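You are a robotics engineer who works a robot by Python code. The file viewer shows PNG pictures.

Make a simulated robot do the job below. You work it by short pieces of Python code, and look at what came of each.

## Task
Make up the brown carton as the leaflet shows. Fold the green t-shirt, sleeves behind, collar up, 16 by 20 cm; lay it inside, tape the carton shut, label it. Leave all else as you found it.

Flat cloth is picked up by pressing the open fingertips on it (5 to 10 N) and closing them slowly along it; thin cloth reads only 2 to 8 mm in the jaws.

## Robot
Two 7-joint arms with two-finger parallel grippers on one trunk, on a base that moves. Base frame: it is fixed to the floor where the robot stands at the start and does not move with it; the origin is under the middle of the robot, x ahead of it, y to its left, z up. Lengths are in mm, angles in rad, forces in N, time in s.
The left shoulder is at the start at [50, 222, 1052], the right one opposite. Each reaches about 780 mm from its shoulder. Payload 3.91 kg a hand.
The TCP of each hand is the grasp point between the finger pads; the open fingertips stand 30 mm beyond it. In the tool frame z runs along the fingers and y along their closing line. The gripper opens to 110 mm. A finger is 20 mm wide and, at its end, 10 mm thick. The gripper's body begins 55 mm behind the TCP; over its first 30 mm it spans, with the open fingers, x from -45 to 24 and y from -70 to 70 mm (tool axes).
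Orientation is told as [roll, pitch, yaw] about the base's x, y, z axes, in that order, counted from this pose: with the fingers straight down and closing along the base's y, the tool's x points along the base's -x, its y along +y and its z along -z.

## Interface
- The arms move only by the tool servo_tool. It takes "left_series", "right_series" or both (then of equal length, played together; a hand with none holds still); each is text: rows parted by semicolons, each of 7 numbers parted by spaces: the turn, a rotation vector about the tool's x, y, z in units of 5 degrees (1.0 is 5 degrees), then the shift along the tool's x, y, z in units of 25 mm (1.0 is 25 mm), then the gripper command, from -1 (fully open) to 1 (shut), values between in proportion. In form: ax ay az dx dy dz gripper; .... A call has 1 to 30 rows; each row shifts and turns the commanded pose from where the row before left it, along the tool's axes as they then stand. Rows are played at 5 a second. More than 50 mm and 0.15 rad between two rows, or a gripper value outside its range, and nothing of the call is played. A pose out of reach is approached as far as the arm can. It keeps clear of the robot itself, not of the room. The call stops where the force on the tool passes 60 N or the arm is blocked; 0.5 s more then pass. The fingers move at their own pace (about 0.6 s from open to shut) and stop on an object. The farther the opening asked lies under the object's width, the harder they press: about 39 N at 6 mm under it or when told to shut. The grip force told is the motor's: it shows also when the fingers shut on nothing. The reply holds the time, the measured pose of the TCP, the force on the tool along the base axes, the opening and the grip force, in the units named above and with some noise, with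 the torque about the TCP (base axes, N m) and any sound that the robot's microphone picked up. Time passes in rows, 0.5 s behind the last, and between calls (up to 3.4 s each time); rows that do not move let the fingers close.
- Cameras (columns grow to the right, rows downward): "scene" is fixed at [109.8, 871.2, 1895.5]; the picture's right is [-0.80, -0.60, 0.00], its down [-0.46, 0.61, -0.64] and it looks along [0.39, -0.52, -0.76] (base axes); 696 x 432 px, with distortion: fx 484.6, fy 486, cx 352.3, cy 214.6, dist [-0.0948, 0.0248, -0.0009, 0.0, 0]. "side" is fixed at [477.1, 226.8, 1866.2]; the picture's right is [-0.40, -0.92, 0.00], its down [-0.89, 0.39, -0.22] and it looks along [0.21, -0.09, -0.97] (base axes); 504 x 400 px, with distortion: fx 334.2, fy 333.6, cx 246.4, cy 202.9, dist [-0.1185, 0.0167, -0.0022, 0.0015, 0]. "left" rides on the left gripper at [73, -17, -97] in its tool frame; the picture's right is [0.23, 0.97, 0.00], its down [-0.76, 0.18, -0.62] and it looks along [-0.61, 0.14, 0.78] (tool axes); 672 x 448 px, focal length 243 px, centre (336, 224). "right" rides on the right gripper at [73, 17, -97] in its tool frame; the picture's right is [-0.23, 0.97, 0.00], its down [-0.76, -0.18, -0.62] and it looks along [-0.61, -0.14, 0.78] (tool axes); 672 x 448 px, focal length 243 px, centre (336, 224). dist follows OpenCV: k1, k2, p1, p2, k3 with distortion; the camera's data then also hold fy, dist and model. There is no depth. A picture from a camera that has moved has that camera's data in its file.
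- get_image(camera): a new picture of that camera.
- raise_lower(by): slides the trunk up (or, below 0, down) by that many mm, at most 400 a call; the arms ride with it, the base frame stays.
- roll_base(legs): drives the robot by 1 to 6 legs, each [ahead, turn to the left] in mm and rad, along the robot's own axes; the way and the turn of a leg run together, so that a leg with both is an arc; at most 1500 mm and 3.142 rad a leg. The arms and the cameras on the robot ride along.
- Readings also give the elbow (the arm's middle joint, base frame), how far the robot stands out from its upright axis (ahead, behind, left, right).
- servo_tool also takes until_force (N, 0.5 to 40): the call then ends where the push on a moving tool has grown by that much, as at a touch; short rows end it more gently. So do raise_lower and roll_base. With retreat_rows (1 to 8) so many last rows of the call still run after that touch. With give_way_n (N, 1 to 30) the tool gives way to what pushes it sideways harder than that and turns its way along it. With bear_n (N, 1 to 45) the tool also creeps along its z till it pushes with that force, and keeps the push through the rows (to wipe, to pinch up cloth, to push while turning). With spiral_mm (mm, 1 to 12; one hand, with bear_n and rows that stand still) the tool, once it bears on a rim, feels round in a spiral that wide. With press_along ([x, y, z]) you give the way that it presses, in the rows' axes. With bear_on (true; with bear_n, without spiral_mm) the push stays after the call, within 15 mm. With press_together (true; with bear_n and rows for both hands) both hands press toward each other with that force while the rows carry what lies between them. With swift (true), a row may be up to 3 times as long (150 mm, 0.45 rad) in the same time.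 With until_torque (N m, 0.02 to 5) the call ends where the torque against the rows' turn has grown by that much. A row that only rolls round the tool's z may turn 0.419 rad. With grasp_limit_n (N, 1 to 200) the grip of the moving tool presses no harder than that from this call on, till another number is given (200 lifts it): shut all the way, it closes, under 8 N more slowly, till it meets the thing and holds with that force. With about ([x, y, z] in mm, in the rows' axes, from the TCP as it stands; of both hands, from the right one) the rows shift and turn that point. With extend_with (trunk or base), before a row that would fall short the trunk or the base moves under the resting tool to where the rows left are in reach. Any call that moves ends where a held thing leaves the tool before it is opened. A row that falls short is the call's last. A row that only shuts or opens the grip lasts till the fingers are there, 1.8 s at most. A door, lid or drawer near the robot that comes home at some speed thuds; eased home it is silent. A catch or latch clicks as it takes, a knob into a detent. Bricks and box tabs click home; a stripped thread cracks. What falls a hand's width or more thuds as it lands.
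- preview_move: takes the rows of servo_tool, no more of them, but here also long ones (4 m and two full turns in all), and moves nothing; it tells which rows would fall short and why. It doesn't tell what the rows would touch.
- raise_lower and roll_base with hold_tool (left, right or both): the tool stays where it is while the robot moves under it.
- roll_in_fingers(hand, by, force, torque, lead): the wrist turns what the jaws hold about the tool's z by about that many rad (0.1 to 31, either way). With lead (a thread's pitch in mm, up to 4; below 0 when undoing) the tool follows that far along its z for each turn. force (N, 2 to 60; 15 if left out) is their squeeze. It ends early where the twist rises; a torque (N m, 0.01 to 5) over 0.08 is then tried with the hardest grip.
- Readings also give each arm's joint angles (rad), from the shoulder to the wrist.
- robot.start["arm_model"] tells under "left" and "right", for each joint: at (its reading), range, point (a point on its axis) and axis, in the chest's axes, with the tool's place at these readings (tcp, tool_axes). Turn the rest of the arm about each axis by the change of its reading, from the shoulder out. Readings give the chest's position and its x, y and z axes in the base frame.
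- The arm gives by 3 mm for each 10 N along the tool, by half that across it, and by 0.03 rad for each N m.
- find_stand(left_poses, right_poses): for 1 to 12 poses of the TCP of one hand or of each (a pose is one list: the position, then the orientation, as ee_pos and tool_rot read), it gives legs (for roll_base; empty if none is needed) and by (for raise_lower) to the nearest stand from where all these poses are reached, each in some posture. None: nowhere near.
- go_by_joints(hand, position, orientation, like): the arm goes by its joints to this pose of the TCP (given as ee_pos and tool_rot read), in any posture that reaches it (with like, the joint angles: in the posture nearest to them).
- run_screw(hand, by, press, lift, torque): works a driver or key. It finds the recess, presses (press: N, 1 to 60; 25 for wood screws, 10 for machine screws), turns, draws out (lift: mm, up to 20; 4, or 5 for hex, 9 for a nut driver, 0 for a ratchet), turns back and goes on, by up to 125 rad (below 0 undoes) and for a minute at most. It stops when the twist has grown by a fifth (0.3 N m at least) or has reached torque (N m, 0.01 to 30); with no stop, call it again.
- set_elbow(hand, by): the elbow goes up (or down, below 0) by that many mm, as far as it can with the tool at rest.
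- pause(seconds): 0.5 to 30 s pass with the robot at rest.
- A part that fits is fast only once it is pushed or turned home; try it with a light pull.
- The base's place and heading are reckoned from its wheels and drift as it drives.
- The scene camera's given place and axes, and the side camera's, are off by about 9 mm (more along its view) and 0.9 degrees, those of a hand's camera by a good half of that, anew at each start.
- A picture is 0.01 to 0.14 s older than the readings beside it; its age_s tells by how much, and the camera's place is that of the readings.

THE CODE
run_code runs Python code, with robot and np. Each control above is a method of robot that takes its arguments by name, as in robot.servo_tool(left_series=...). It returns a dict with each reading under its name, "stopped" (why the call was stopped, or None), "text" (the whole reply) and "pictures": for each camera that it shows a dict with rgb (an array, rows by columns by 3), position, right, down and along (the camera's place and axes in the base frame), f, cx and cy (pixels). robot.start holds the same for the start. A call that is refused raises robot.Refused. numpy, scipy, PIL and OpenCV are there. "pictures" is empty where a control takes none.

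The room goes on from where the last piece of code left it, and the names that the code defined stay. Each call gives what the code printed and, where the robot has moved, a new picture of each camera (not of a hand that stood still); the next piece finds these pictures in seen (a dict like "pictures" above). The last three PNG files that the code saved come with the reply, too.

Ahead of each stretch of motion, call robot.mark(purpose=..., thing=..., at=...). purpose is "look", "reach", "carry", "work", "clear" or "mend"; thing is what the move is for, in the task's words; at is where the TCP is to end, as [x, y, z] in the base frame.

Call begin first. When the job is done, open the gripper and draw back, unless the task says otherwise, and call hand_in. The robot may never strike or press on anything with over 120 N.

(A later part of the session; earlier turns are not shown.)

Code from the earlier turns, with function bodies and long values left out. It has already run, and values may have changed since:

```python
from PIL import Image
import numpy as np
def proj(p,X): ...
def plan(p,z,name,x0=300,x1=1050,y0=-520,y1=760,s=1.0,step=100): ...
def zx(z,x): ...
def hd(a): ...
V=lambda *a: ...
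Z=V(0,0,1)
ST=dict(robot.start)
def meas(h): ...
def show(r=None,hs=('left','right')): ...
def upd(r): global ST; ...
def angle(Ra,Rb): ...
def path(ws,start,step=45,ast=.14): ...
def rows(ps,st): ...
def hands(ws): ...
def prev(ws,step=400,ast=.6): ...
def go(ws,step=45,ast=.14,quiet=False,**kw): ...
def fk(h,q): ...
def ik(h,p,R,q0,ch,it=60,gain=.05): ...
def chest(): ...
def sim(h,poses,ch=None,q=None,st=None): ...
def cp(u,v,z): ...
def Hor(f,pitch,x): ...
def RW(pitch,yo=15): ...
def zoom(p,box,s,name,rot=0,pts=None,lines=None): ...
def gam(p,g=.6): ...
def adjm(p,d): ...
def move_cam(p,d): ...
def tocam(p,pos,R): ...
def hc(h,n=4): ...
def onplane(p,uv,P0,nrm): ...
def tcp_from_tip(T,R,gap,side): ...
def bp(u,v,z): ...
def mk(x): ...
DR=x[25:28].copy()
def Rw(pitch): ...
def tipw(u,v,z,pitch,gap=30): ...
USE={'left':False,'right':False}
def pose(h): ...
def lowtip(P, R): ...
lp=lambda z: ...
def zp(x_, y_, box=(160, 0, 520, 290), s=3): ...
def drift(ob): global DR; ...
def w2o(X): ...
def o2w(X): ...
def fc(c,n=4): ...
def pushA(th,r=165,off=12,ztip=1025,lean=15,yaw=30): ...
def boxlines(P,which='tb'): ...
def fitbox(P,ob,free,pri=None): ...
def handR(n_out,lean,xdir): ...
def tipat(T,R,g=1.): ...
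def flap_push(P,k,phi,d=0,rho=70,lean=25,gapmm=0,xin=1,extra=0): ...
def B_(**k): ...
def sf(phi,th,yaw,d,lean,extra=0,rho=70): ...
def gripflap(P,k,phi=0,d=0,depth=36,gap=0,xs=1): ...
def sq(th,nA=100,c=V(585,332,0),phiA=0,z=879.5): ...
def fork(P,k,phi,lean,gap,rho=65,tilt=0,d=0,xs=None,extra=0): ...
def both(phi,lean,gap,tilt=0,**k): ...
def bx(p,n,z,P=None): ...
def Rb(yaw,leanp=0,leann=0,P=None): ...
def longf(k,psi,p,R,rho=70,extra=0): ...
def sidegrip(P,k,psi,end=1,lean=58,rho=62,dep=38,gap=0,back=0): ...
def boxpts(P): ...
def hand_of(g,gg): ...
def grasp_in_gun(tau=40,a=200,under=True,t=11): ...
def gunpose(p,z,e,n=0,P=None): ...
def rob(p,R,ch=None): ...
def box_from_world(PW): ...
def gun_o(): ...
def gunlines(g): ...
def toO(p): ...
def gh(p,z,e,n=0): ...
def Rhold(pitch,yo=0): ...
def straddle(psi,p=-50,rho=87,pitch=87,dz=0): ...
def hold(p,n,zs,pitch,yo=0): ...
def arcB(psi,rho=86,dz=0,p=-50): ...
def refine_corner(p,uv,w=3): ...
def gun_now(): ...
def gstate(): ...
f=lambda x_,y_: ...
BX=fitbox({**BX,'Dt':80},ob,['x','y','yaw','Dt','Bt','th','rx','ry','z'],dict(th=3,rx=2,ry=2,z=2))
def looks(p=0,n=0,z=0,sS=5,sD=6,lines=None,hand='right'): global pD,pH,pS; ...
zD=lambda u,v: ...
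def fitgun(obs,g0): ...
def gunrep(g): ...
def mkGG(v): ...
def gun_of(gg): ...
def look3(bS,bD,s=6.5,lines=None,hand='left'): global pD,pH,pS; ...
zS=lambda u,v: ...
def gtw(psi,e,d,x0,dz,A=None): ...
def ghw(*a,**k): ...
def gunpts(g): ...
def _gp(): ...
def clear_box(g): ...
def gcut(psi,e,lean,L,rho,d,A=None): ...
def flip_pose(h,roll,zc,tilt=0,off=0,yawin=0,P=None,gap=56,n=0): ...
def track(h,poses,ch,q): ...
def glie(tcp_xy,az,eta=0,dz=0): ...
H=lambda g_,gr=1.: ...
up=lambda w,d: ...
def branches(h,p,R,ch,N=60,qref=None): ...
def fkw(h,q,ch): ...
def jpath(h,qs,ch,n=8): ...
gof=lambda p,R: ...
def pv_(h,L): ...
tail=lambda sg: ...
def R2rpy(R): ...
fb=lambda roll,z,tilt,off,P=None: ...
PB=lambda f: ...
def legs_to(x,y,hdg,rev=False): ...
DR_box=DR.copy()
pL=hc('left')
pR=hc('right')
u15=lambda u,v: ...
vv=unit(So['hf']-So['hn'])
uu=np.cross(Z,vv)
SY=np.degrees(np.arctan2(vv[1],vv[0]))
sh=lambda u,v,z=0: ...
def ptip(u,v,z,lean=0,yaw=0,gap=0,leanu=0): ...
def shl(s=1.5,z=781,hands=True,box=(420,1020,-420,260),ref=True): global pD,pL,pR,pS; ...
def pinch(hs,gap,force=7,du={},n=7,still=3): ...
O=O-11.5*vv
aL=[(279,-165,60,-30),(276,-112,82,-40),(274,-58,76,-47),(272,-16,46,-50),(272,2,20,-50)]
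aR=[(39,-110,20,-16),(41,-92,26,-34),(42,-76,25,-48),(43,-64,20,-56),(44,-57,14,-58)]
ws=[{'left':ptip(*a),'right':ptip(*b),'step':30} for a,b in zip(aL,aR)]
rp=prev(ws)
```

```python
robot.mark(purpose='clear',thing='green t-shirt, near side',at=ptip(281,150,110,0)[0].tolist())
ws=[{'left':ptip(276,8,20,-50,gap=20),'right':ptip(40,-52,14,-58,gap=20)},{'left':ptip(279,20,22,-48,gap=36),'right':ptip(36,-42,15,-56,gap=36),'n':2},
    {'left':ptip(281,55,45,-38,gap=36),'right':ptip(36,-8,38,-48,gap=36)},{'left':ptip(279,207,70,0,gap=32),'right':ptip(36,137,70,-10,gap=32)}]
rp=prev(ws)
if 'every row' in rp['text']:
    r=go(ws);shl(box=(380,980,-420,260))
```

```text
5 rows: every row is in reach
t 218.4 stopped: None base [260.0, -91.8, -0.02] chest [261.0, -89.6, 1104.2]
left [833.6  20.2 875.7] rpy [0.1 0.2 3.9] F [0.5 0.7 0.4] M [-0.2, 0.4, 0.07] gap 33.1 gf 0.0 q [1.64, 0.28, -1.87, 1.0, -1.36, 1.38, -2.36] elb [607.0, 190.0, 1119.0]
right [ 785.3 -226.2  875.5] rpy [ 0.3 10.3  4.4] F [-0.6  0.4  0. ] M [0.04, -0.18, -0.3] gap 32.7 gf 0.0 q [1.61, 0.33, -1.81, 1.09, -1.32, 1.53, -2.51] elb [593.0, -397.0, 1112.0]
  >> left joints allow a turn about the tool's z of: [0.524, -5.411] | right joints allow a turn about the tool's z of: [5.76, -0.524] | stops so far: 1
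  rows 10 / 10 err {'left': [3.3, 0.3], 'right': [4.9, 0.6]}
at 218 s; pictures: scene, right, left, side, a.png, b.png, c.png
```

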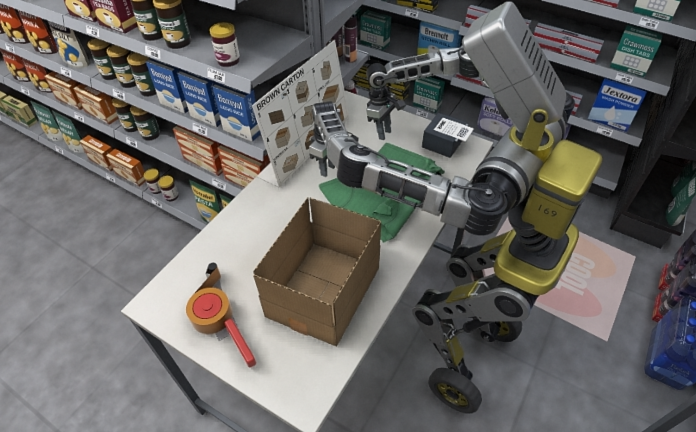

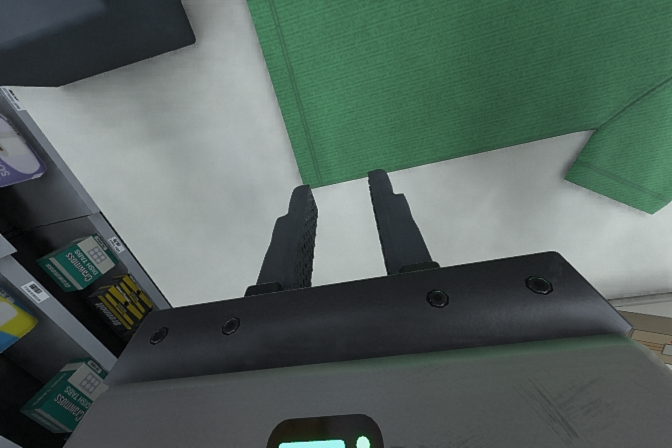

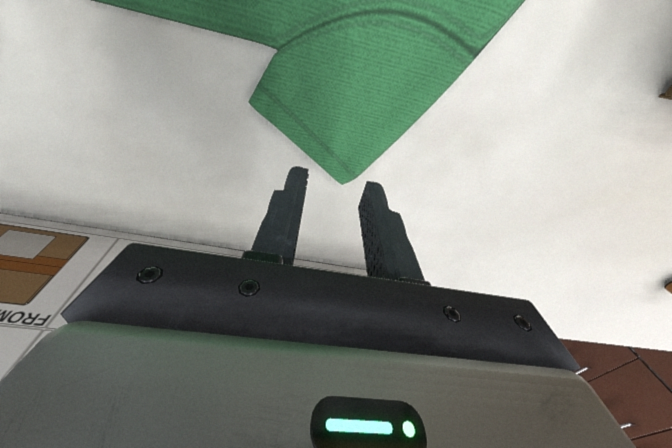

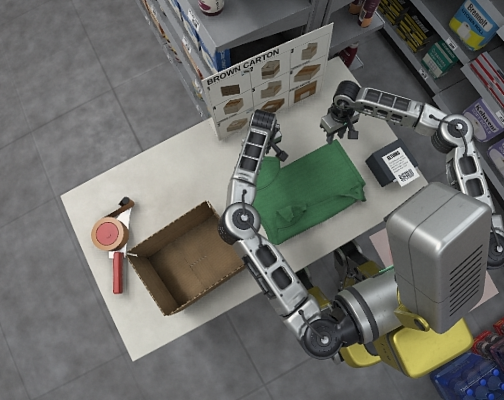

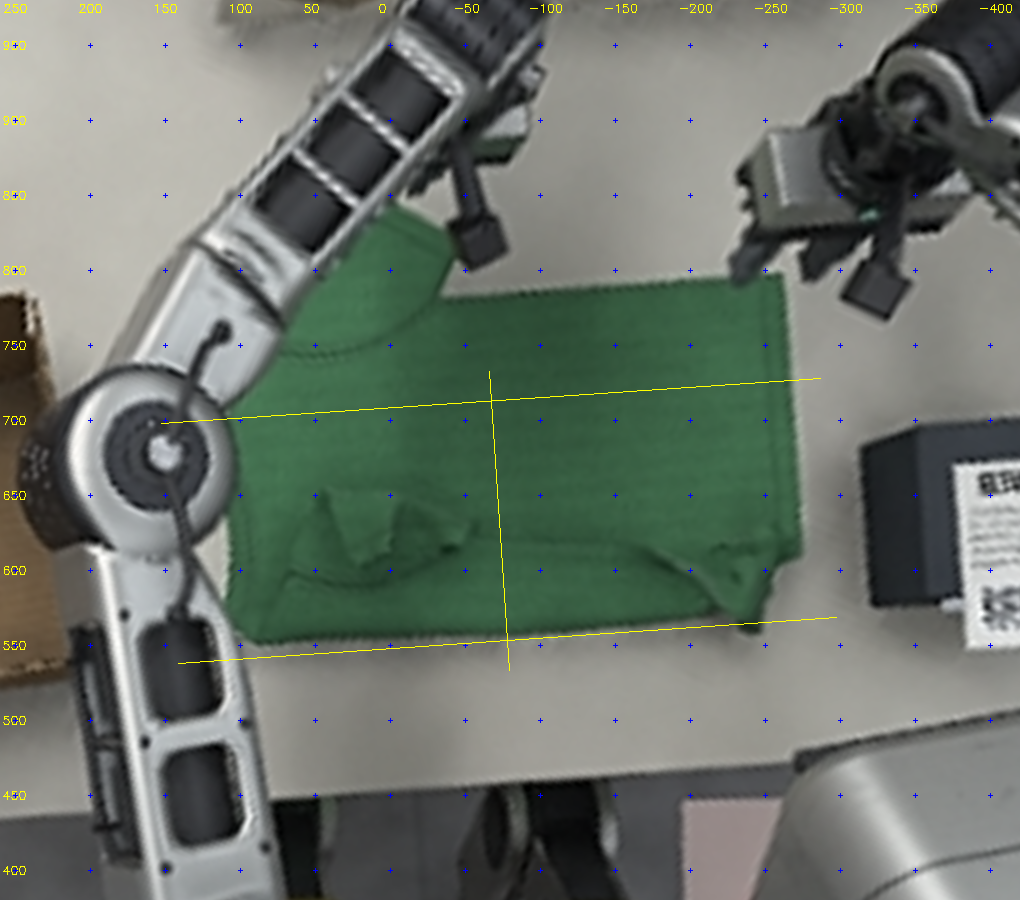

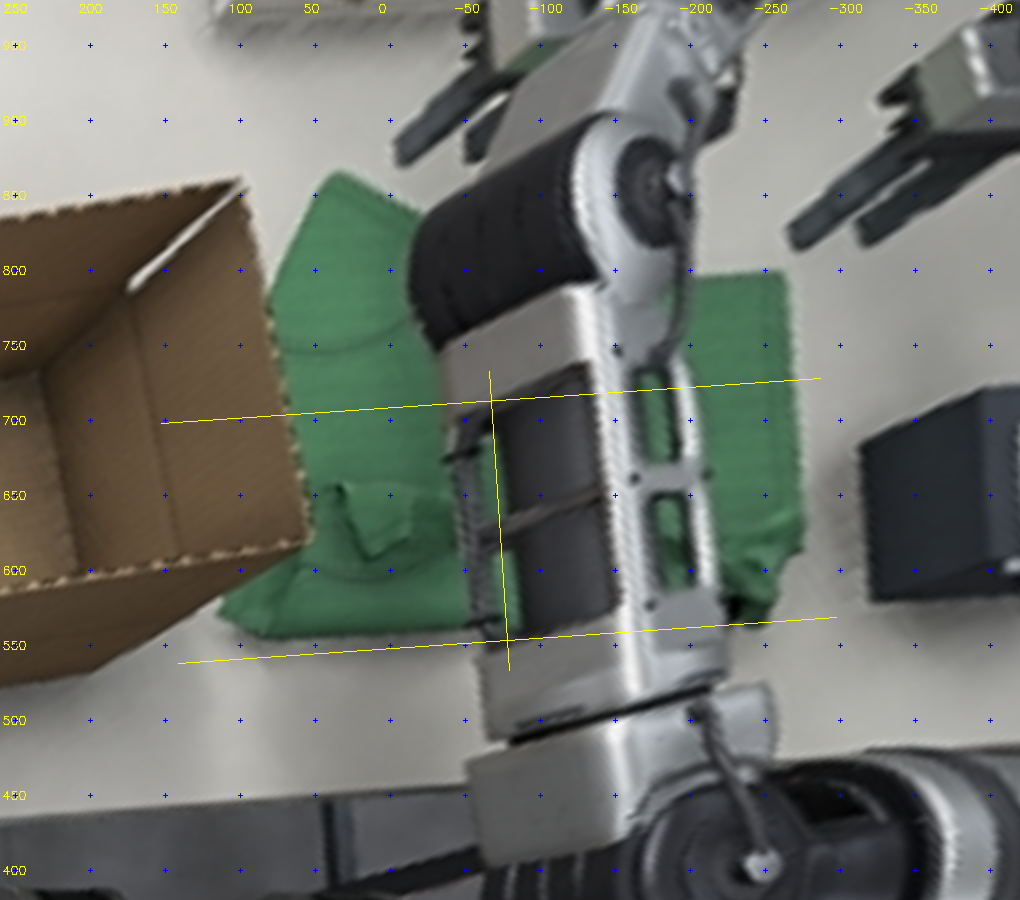

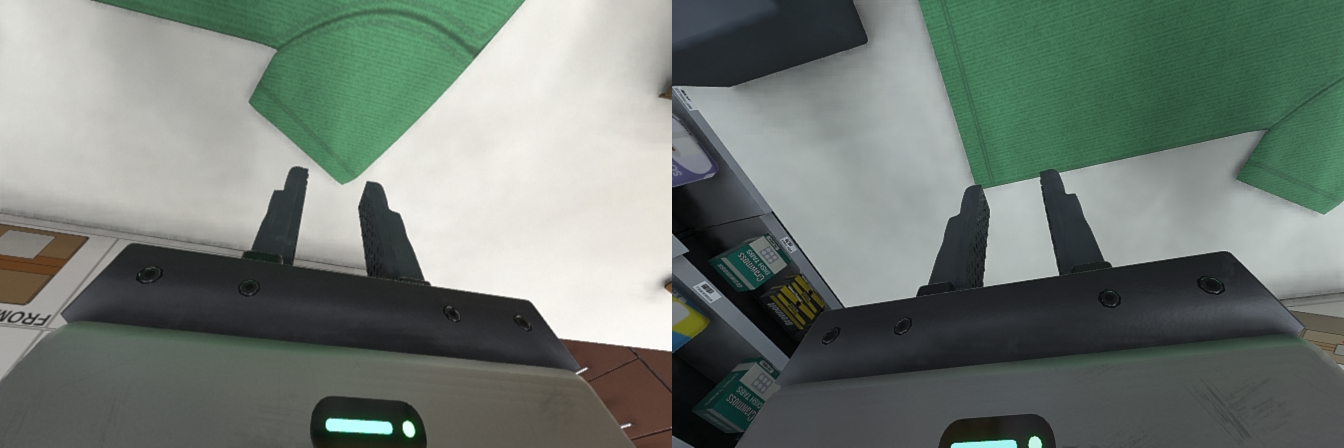

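```python
robot.mark(purpose='reach',thing='green t-shirt, far sleeve and hem corner',at=ptip(277,209,3)[0].tolist())
r=go([{'left':ptip(277,209,25,-3,gap=32),'right':ptip(30,139,25,-12,gap=32)},{'left':ptip(277,209,7,-3,gap=32),'right':ptip(30,139,7,-12,gap=32),'step':20}],quiet=True)
r=pinch(('left','right'),32,7,du={'right':-uu*4},n=6,still=2)
for h in('left','right'): p,R=meas(h);t=p+30*R[:,2]-sh(0,0);print(h,round(t@uu,1),round(t@vv,1),round(t[2],1))
shl(box=(380,980,-420,260))
```

```text
t 227.3 stopped: None base [260.0, -91.7, -0.02] chest [259.7, -89.5, 1104.3]
left [836.8  18.3 812.2] rpy [0.  3.1 4. ] F [-0.7  0.6  8.5] M [-0.22, 0.19, 0.12] gap 4.2 gf 7.2 q [1.5, 0.19, -1.88, 0.81, -1.36, 1.33, -2.46] elb [610.0, 164.0, 1077.0]
right [ 787.7 -234.3  813.2] rpy [ 0.3 12.1  4.2] F [0.  1.9 8. ] M [-0.09, 0.2, -0.32] gap 4.6 gf 7.6 q [1.49, 0.29, -1.83, 0.96, -1.35, 1.47, -2.59] elb [595.0, -384.0, 1075.0]
  >> left joints allow a turn about the tool's z of: [0.524, -5.585] | right joints allow a turn about the tool's z of: [5.76, -0.349] | stops so far: 1
left 277.0 208.1 3.2
right 28.5 137.2 4.9
at 227 s; pictures: scene, right, left, side, a.png, b.png, c.png
```

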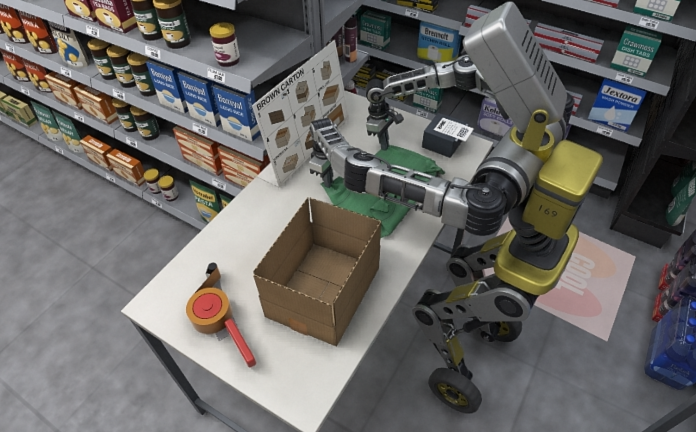

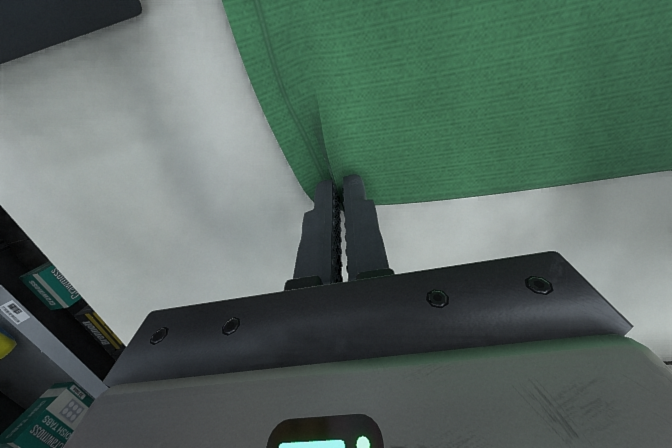

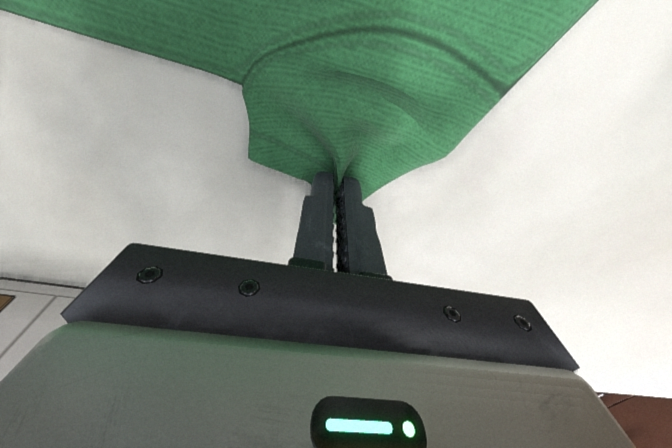

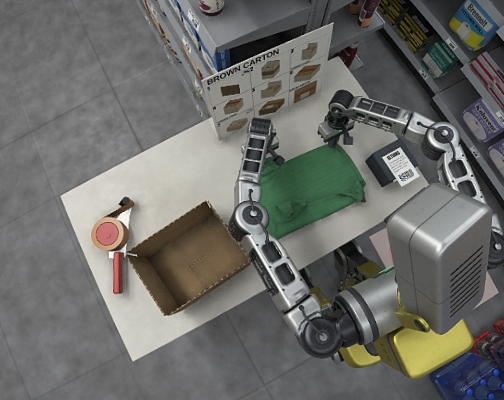

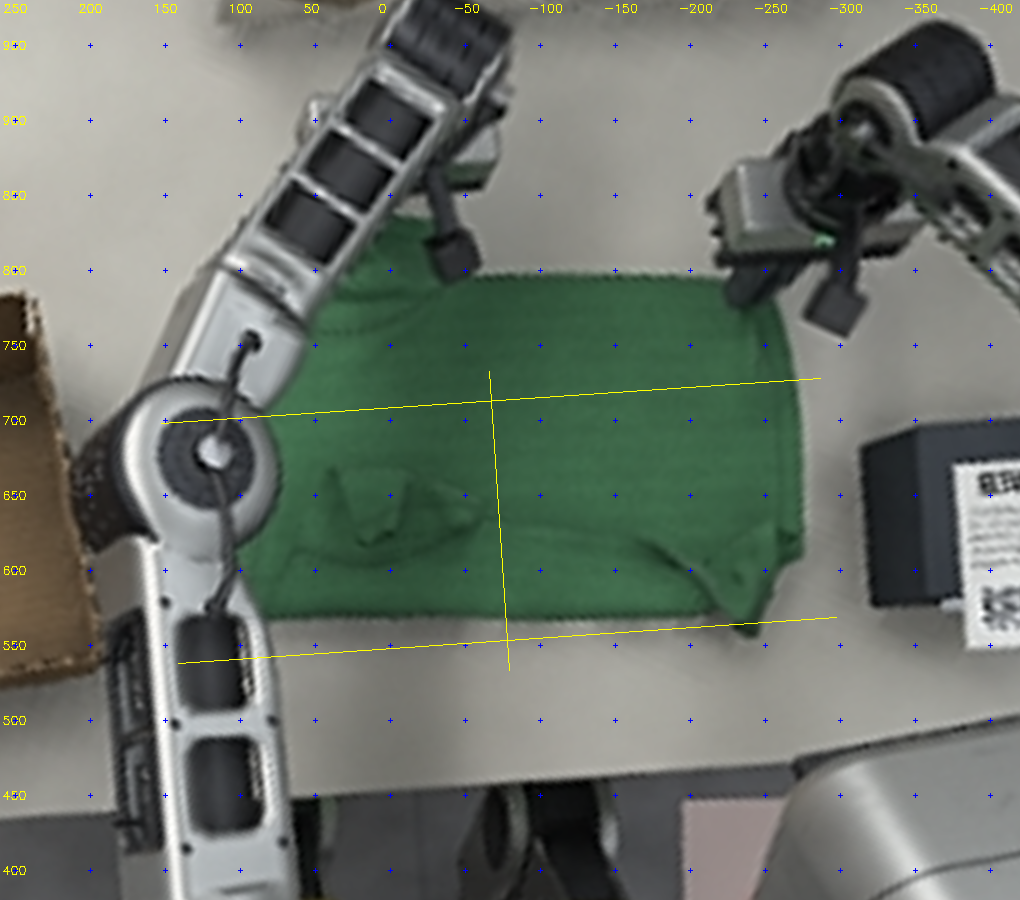

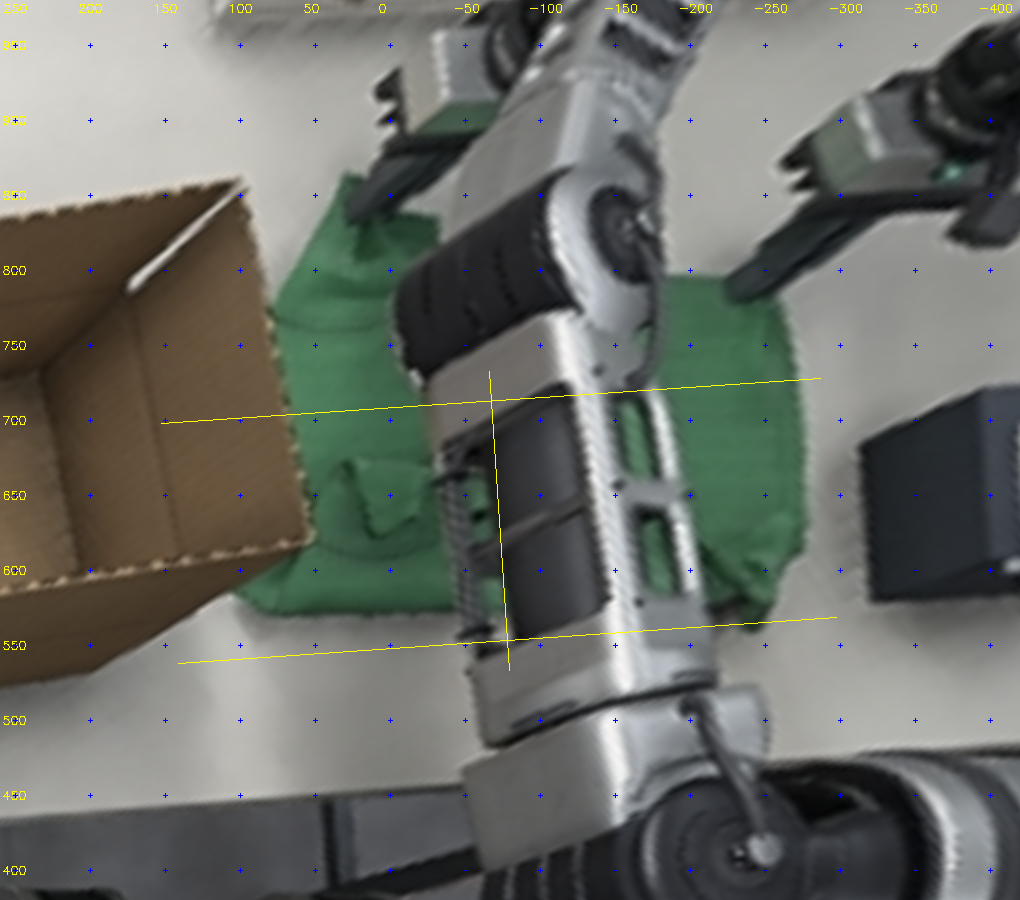

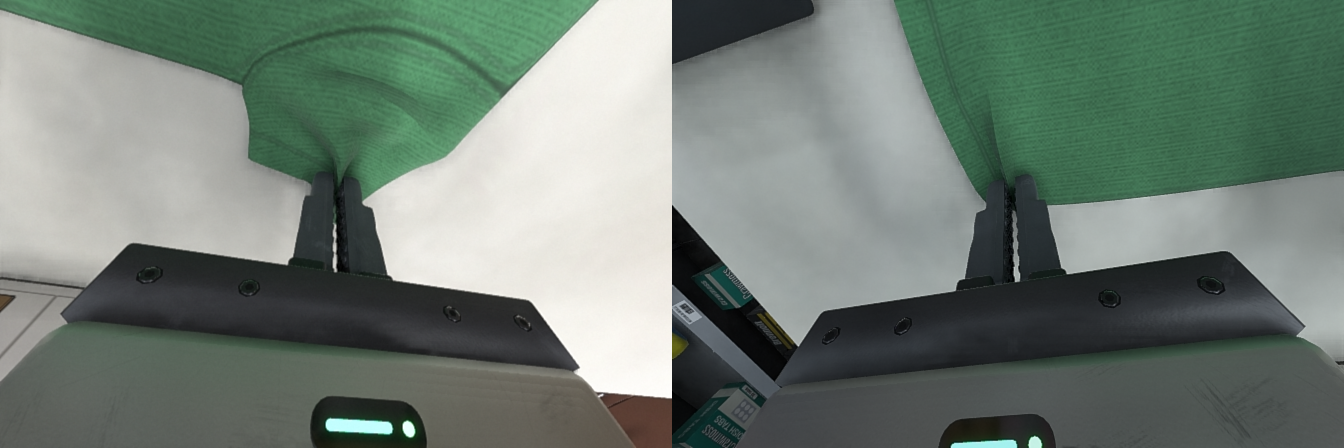

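```python
def setframe(x,y,yaw):
    global O,vv,uu,SY
    O=V(x,y,781);SY=yaw;vv=hd(yaw);uu=hd(yaw+90)
setframe(645,-275,0.3)
_d=DR.copy();DR=DR_box;bw=o2w(V(599.8,352.2,0));DR=_d
bo=w2o(bw);BX.update(x=bo[0],y=bo[1],yaw=11+np.degrees(DR_box[2]-DR[2]),z=783.5);print(BX)
def box_dist(P,top=100):
    q=(np.atleast_2d(P)-bx(0,0,0))@np.c_[hd(BX['yaw']+90),hd(BX['yaw']),Z];d=np.c_[np.abs(q[:,0])-133,np.abs(q[:,1])-104,q[:,2]-top]
    return (np.linalg.norm(np.maximum(d,0),axis=1)+np.minimum(d.max(1),0)).min()
def arm_clear(h,q,ch=None):
    p,R,P=fkw(h,q,ch or chest());t=np.linspace(0,1,12)[:,None]
    return round(min(box_dist(P[1]+(P[3]-P[1])*t)-55,box_dist(P[3]+(P[5]-P[3])*t)-48))
def simc(h,poses,q=None,ch=None):
    ch=ch or chest();q=np.array(ST[h+'_joint angles']) if q is None else q;cur=(*pose(h),0);o=[]
    for w in poses:
        for p,R,g in path([{h:(w[0],w[1],0)}],{h:cur},40,.2)[h]: q,e,ea,el=ik(h,p,R,q,ch,10,0.)
        cur=(w[0],w[1],0);o.append((arm_clear(h,q,ch),round(el[2]),round(max(e,ea),1)))
    return o
aL=[(290,186,25,5),(285,165,60,22),(281,120,82,38),(278,72,76,48),(276,34,46,54),(276,19,22,55)]
aR=[(40,135,12,0),(39,122,26,20),(38,100,32,38),(37,78,30,50),(36,60,23,55),(36,52,18,55)]
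ws=[{'left':ptip(*a),'right':ptip(*b),'step':30} for a,b in zip(aL,aR)]
print(arm_clear('left',np.array(ST['left_joint angles'])),simc('left',[w['left'] for w in ws]));rp=prev(ws)
pS=fc('S');c=proj(pS,bx(0,0,0))[0].astype(int);zoom(pS,(c[0]-90,c[1]-90,c[0]+90,c[1]+80),5,'a.png',lines=boxlines({**BX,'At':0,'Bt':0,'Ct':0,'Dt':0},'t'))
```

```text
{'x': np.float64(604.513745456439), 'y': np.float64(344.71485993403195), 'z': 783.5, 'yaw': np.float64(10.51762616142099), 'th': 90.0, 'At': 90, 'Ct': 90, 'Bt': 90, 'Dt': 90, 'rx': 0, 'ry': 0, 'FL': 99.5, 'H': 100.0, 'L': 261.0, 'W': 203.0}
49 [(66, 1105, np.float64(0.0)), (91, 1148, np.float64(0.0)), (93, 1168, np.float64(0.0)), (74, 1153, np.float64(0.0)), (46, 1114, np.float64(0.0)), (45, 1103, np.float64(4.8))]
6 rows: right hand would fall short: row 5, 6 (row 5: joint 5 at its end (1 is at the shoulder); short by 17.0 mm and 0.07 rad; another posture of the arm reaches the last pose; with extend_with the robot looks for a place from which the rows are in reach)
at 227 s; pictures: scene, side, a.png
```

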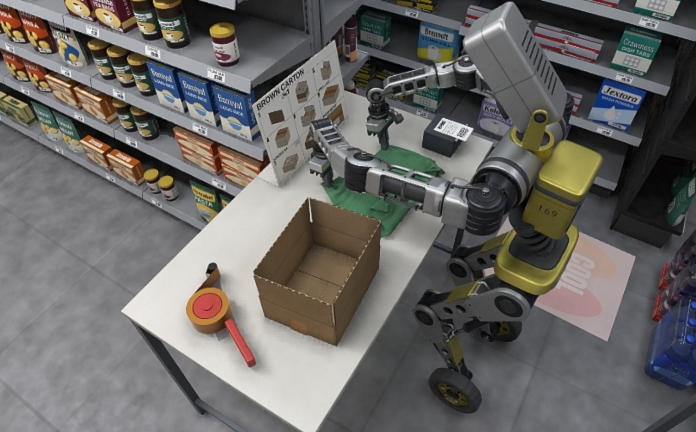

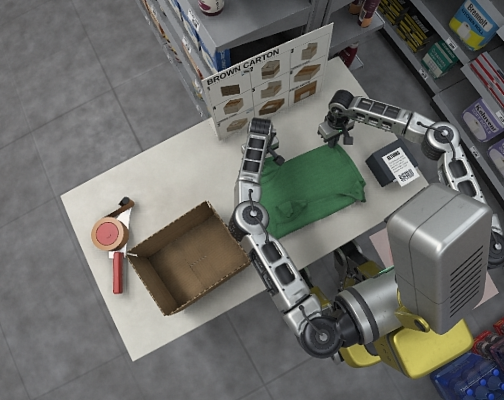

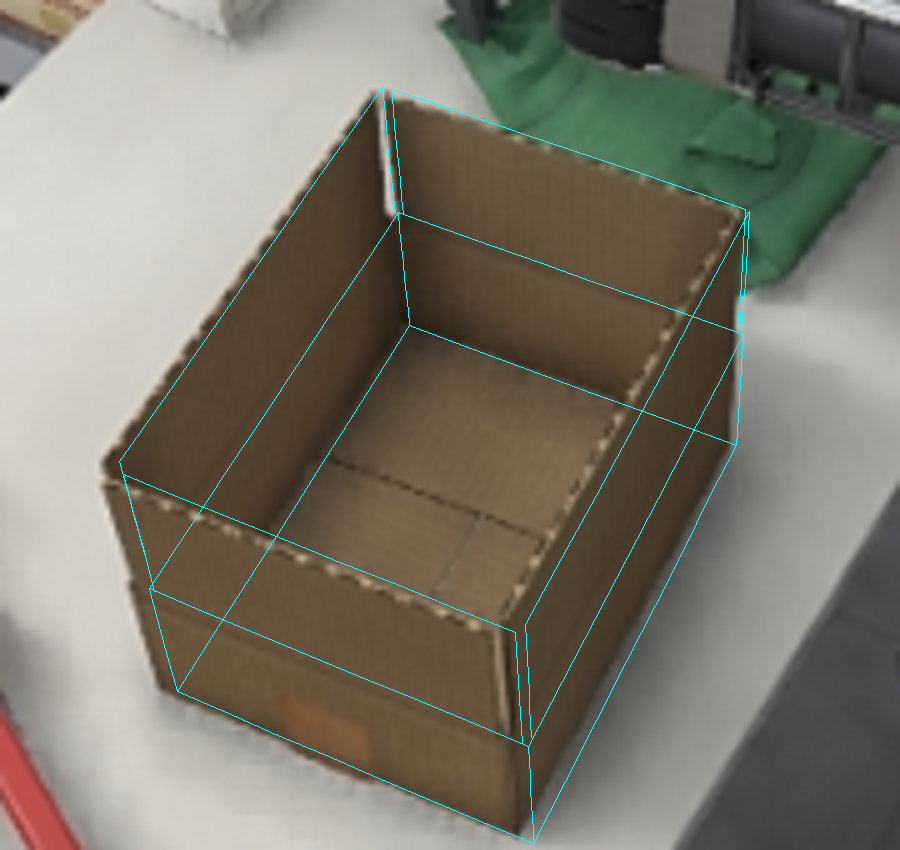

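```python
aR=[(40,135,12,0),(39,122,26,18),(38,100,32,34),(37,78,30,43),(36,59,23,47),(36,50,16,47)]
ws=[{'left':ptip(*a),'right':ptip(*b),'step':30} for a,b in zip(aL,aR)];rp=prev(ws)
if 'every row' in rp['text']:
    robot.mark(purpose='work',thing='green t-shirt, fold the far side behind',at=ws[-1]['left'][0].tolist())
    r=go(ws);USE['left']=USE['right']=True;shl(box=(380,980,-420,260))
```

```text
6 rows: every row is in reach
t 230.2 stopped: None base [260.0, -91.8, -0.02] chest [261.0, -89.6, 1104.1]
left [638.1   1.8 822.3] rpy [  0.3 -55.   -0.3] F [ 0.4 -3.1  2.1] M [0.25, 0.43, 0.45] gap 4.2 gf 7.5 q [1.64, 0.26, -2.42, 2.31, -2.86, 1.64, -0.7] elb [607.0, 191.0, 1109.0]
right [ 672.6 -240.4  819.3] rpy [  0.4 -46.5   0.2] F [ 2.1  0.9 -0.5] M [-0.15, 0.02, 0.1] gap 4.6 gf 6.8 q [1.64, 0.64, -2.3, 2.27, -2.86, 1.29, -1.07] elb [551.0, -484.0, 1108.0]
  >> left joints allow a turn about the tool's z of: [2.443, -3.665] | right joints allow a turn about the tool's z of: [4.189, -2.094] | stops so far: 1
  rows 12 / 12 err {'left': [4.2, 0.4], 'right': [3.8, 0.6]}
at 230 s; pictures: scene, right, left, side, a.png, b.png, c.png
```

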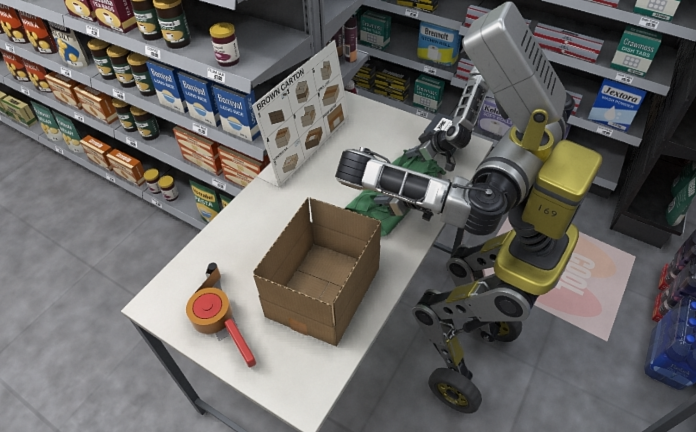

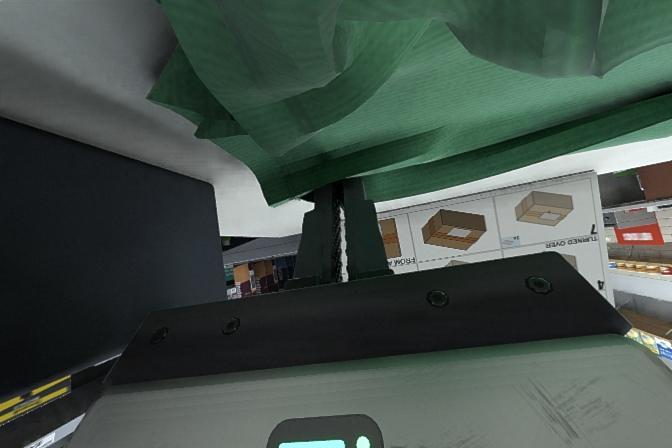

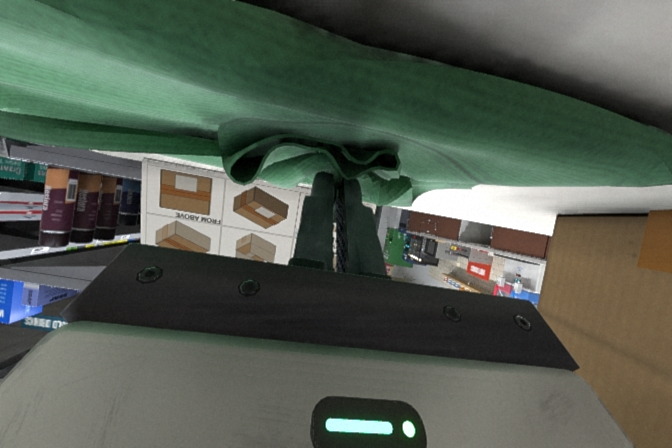

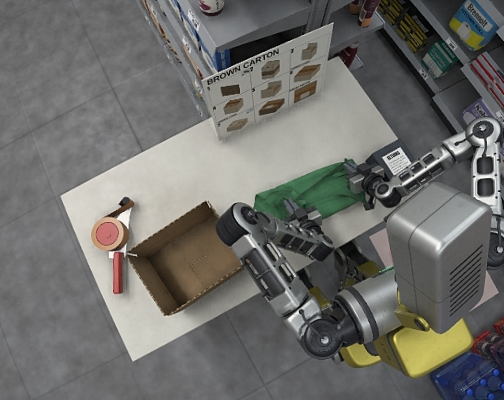

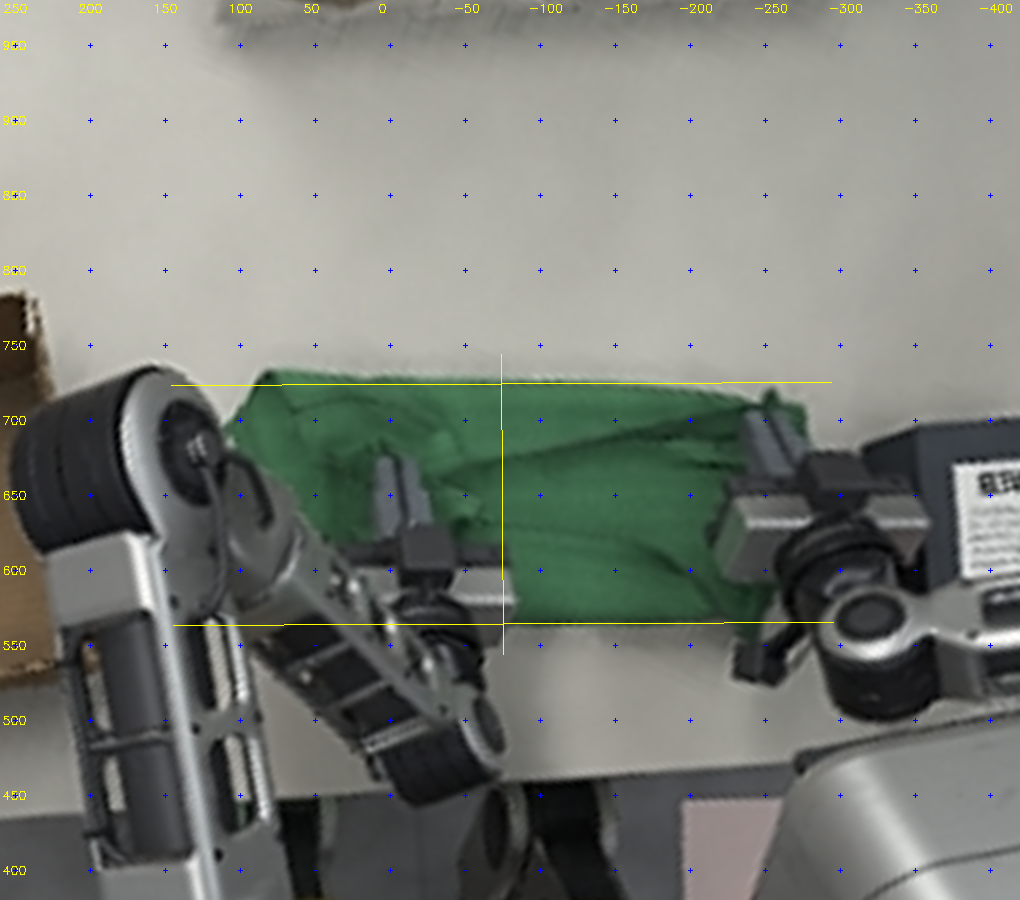

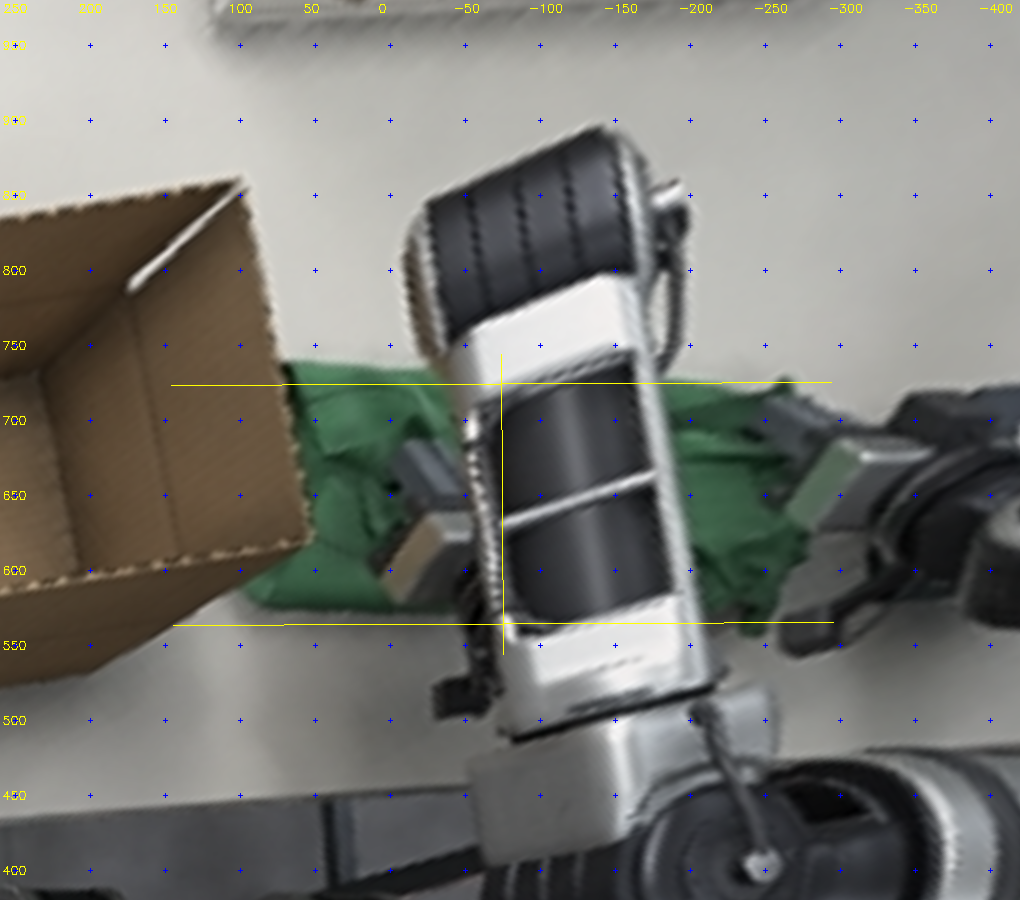

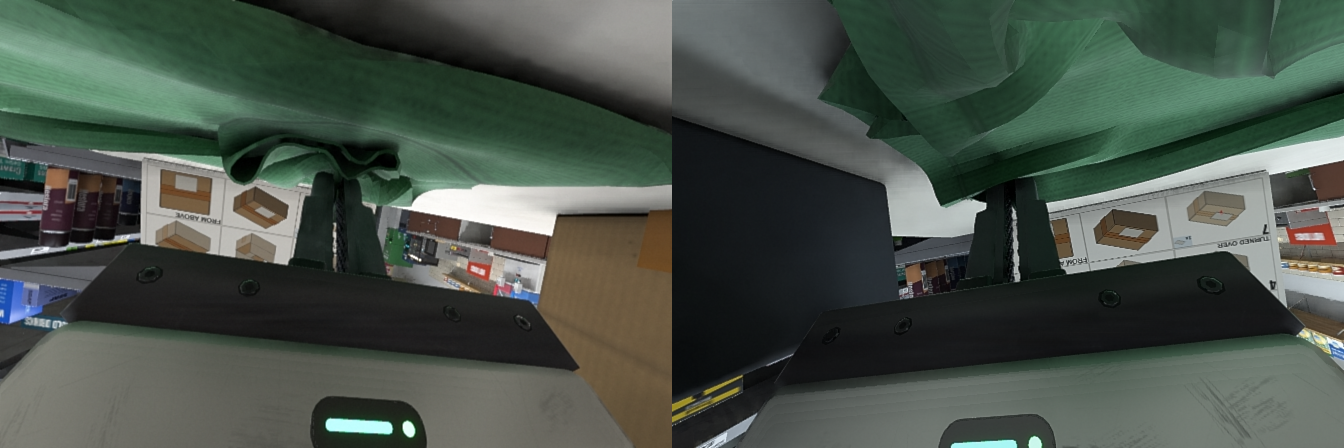

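```python
robot.mark(purpose='clear',thing='green t-shirt, far side',at=ptip(330,-40,120,25)[0].tolist())
ws=[{'left':ptip(276,15,22,55),'right':ptip(36,43,16,47)},{'left':ptip(279,6,25,53,gap=32),'right':ptip(33,34,19,46,gap=32),'n':2},
    {'left':ptip(285,-15,55,45,gap=32),'right':ptip(36,12,50,38,gap=32)},{'left':ptip(335,-50,110,25,gap=32),'right':ptip(130,70,130,8,gap=32)}]
rp=prev(ws)
if 'every row' in rp['text']:
    r=go(ws);USE['left']=USE['right']=False;shl(s=2.2,box=(480,820,-330,170))
```

```text
4 rows: left hand would fall short: row 4 (row 4: joint 4 at its end (1 is at the shoulder); short by 68.0 mm and 0.297 rad; the last pose is in reach with the trunk moved by 100.0 mm; with extend_with the robot looks for a place from which the rows are in reach)
at 230 s; pictures: scene, side
```

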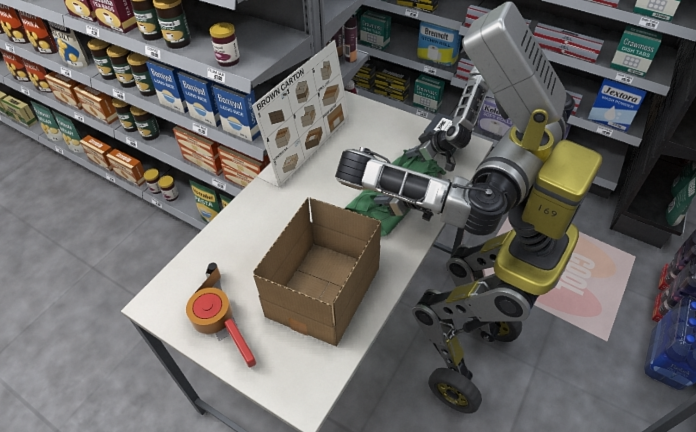

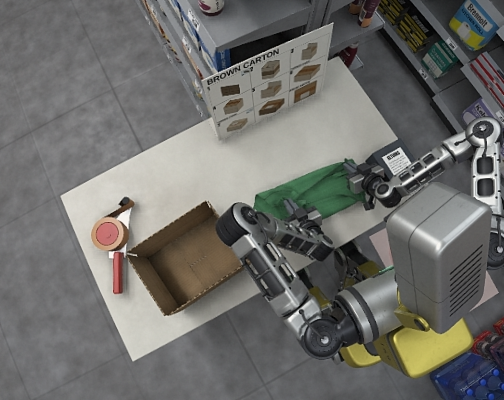

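```python
ws[-1]={'left':ptip(320,10,110,8,gap=32),'right':ptip(90,60,120,8,gap=32)}
rp=prev(ws)
if 'every row' in rp['text']:
    r=go(ws);USE['left']=USE['right']=False;shl(s=2.2,box=(480,820,-330,170))
    Image.fromarray(np.vstack([plan(p,786,None,500,800,-330,170,2.0,50) for p in(pL,pR)])).save('b.png')
```

```text
5 rows: every row is in reach
t 232.5 stopped: None base [260.0, -91.8, -0.02] chest [261.0, -89.8, 1104.2]
left [649.1  45.6 916.4] rpy [ 0.  -7.9  0.2] F [0.5 0.  0.5] M [-0.21, 0.19, 0.04] gap 31.9 gf 0.0 q [2.06, 0.68, -2.13, 2.13, -1.5, 1.15, -1.76] elb [537.0, 301.0, 1209.0]
right [ 700.9 -185.6  925.5] rpy [ 0.1 -7.6  0.3] F [ 0.2  1.1 -0.9] M [-0.13, -0.04, -0.24] gap 31.9 gf 0.0 q [1.91, 0.49, -1.95, 1.82, -1.46, 1.25, -1.88] elb [563.0, -441.0, 1187.1]
  >> left joints allow a turn about the tool's z of: [1.222, -4.887] | right joints allow a turn about the tool's z of: [5.061, -1.047] | stops so far: 1
  rows 9 / 9 err {'left': [3.7, 0.2], 'right': [4.7, 0.4]}
at 232 s; pictures: scene, right, left, side, a.png, c.png, b.png
```

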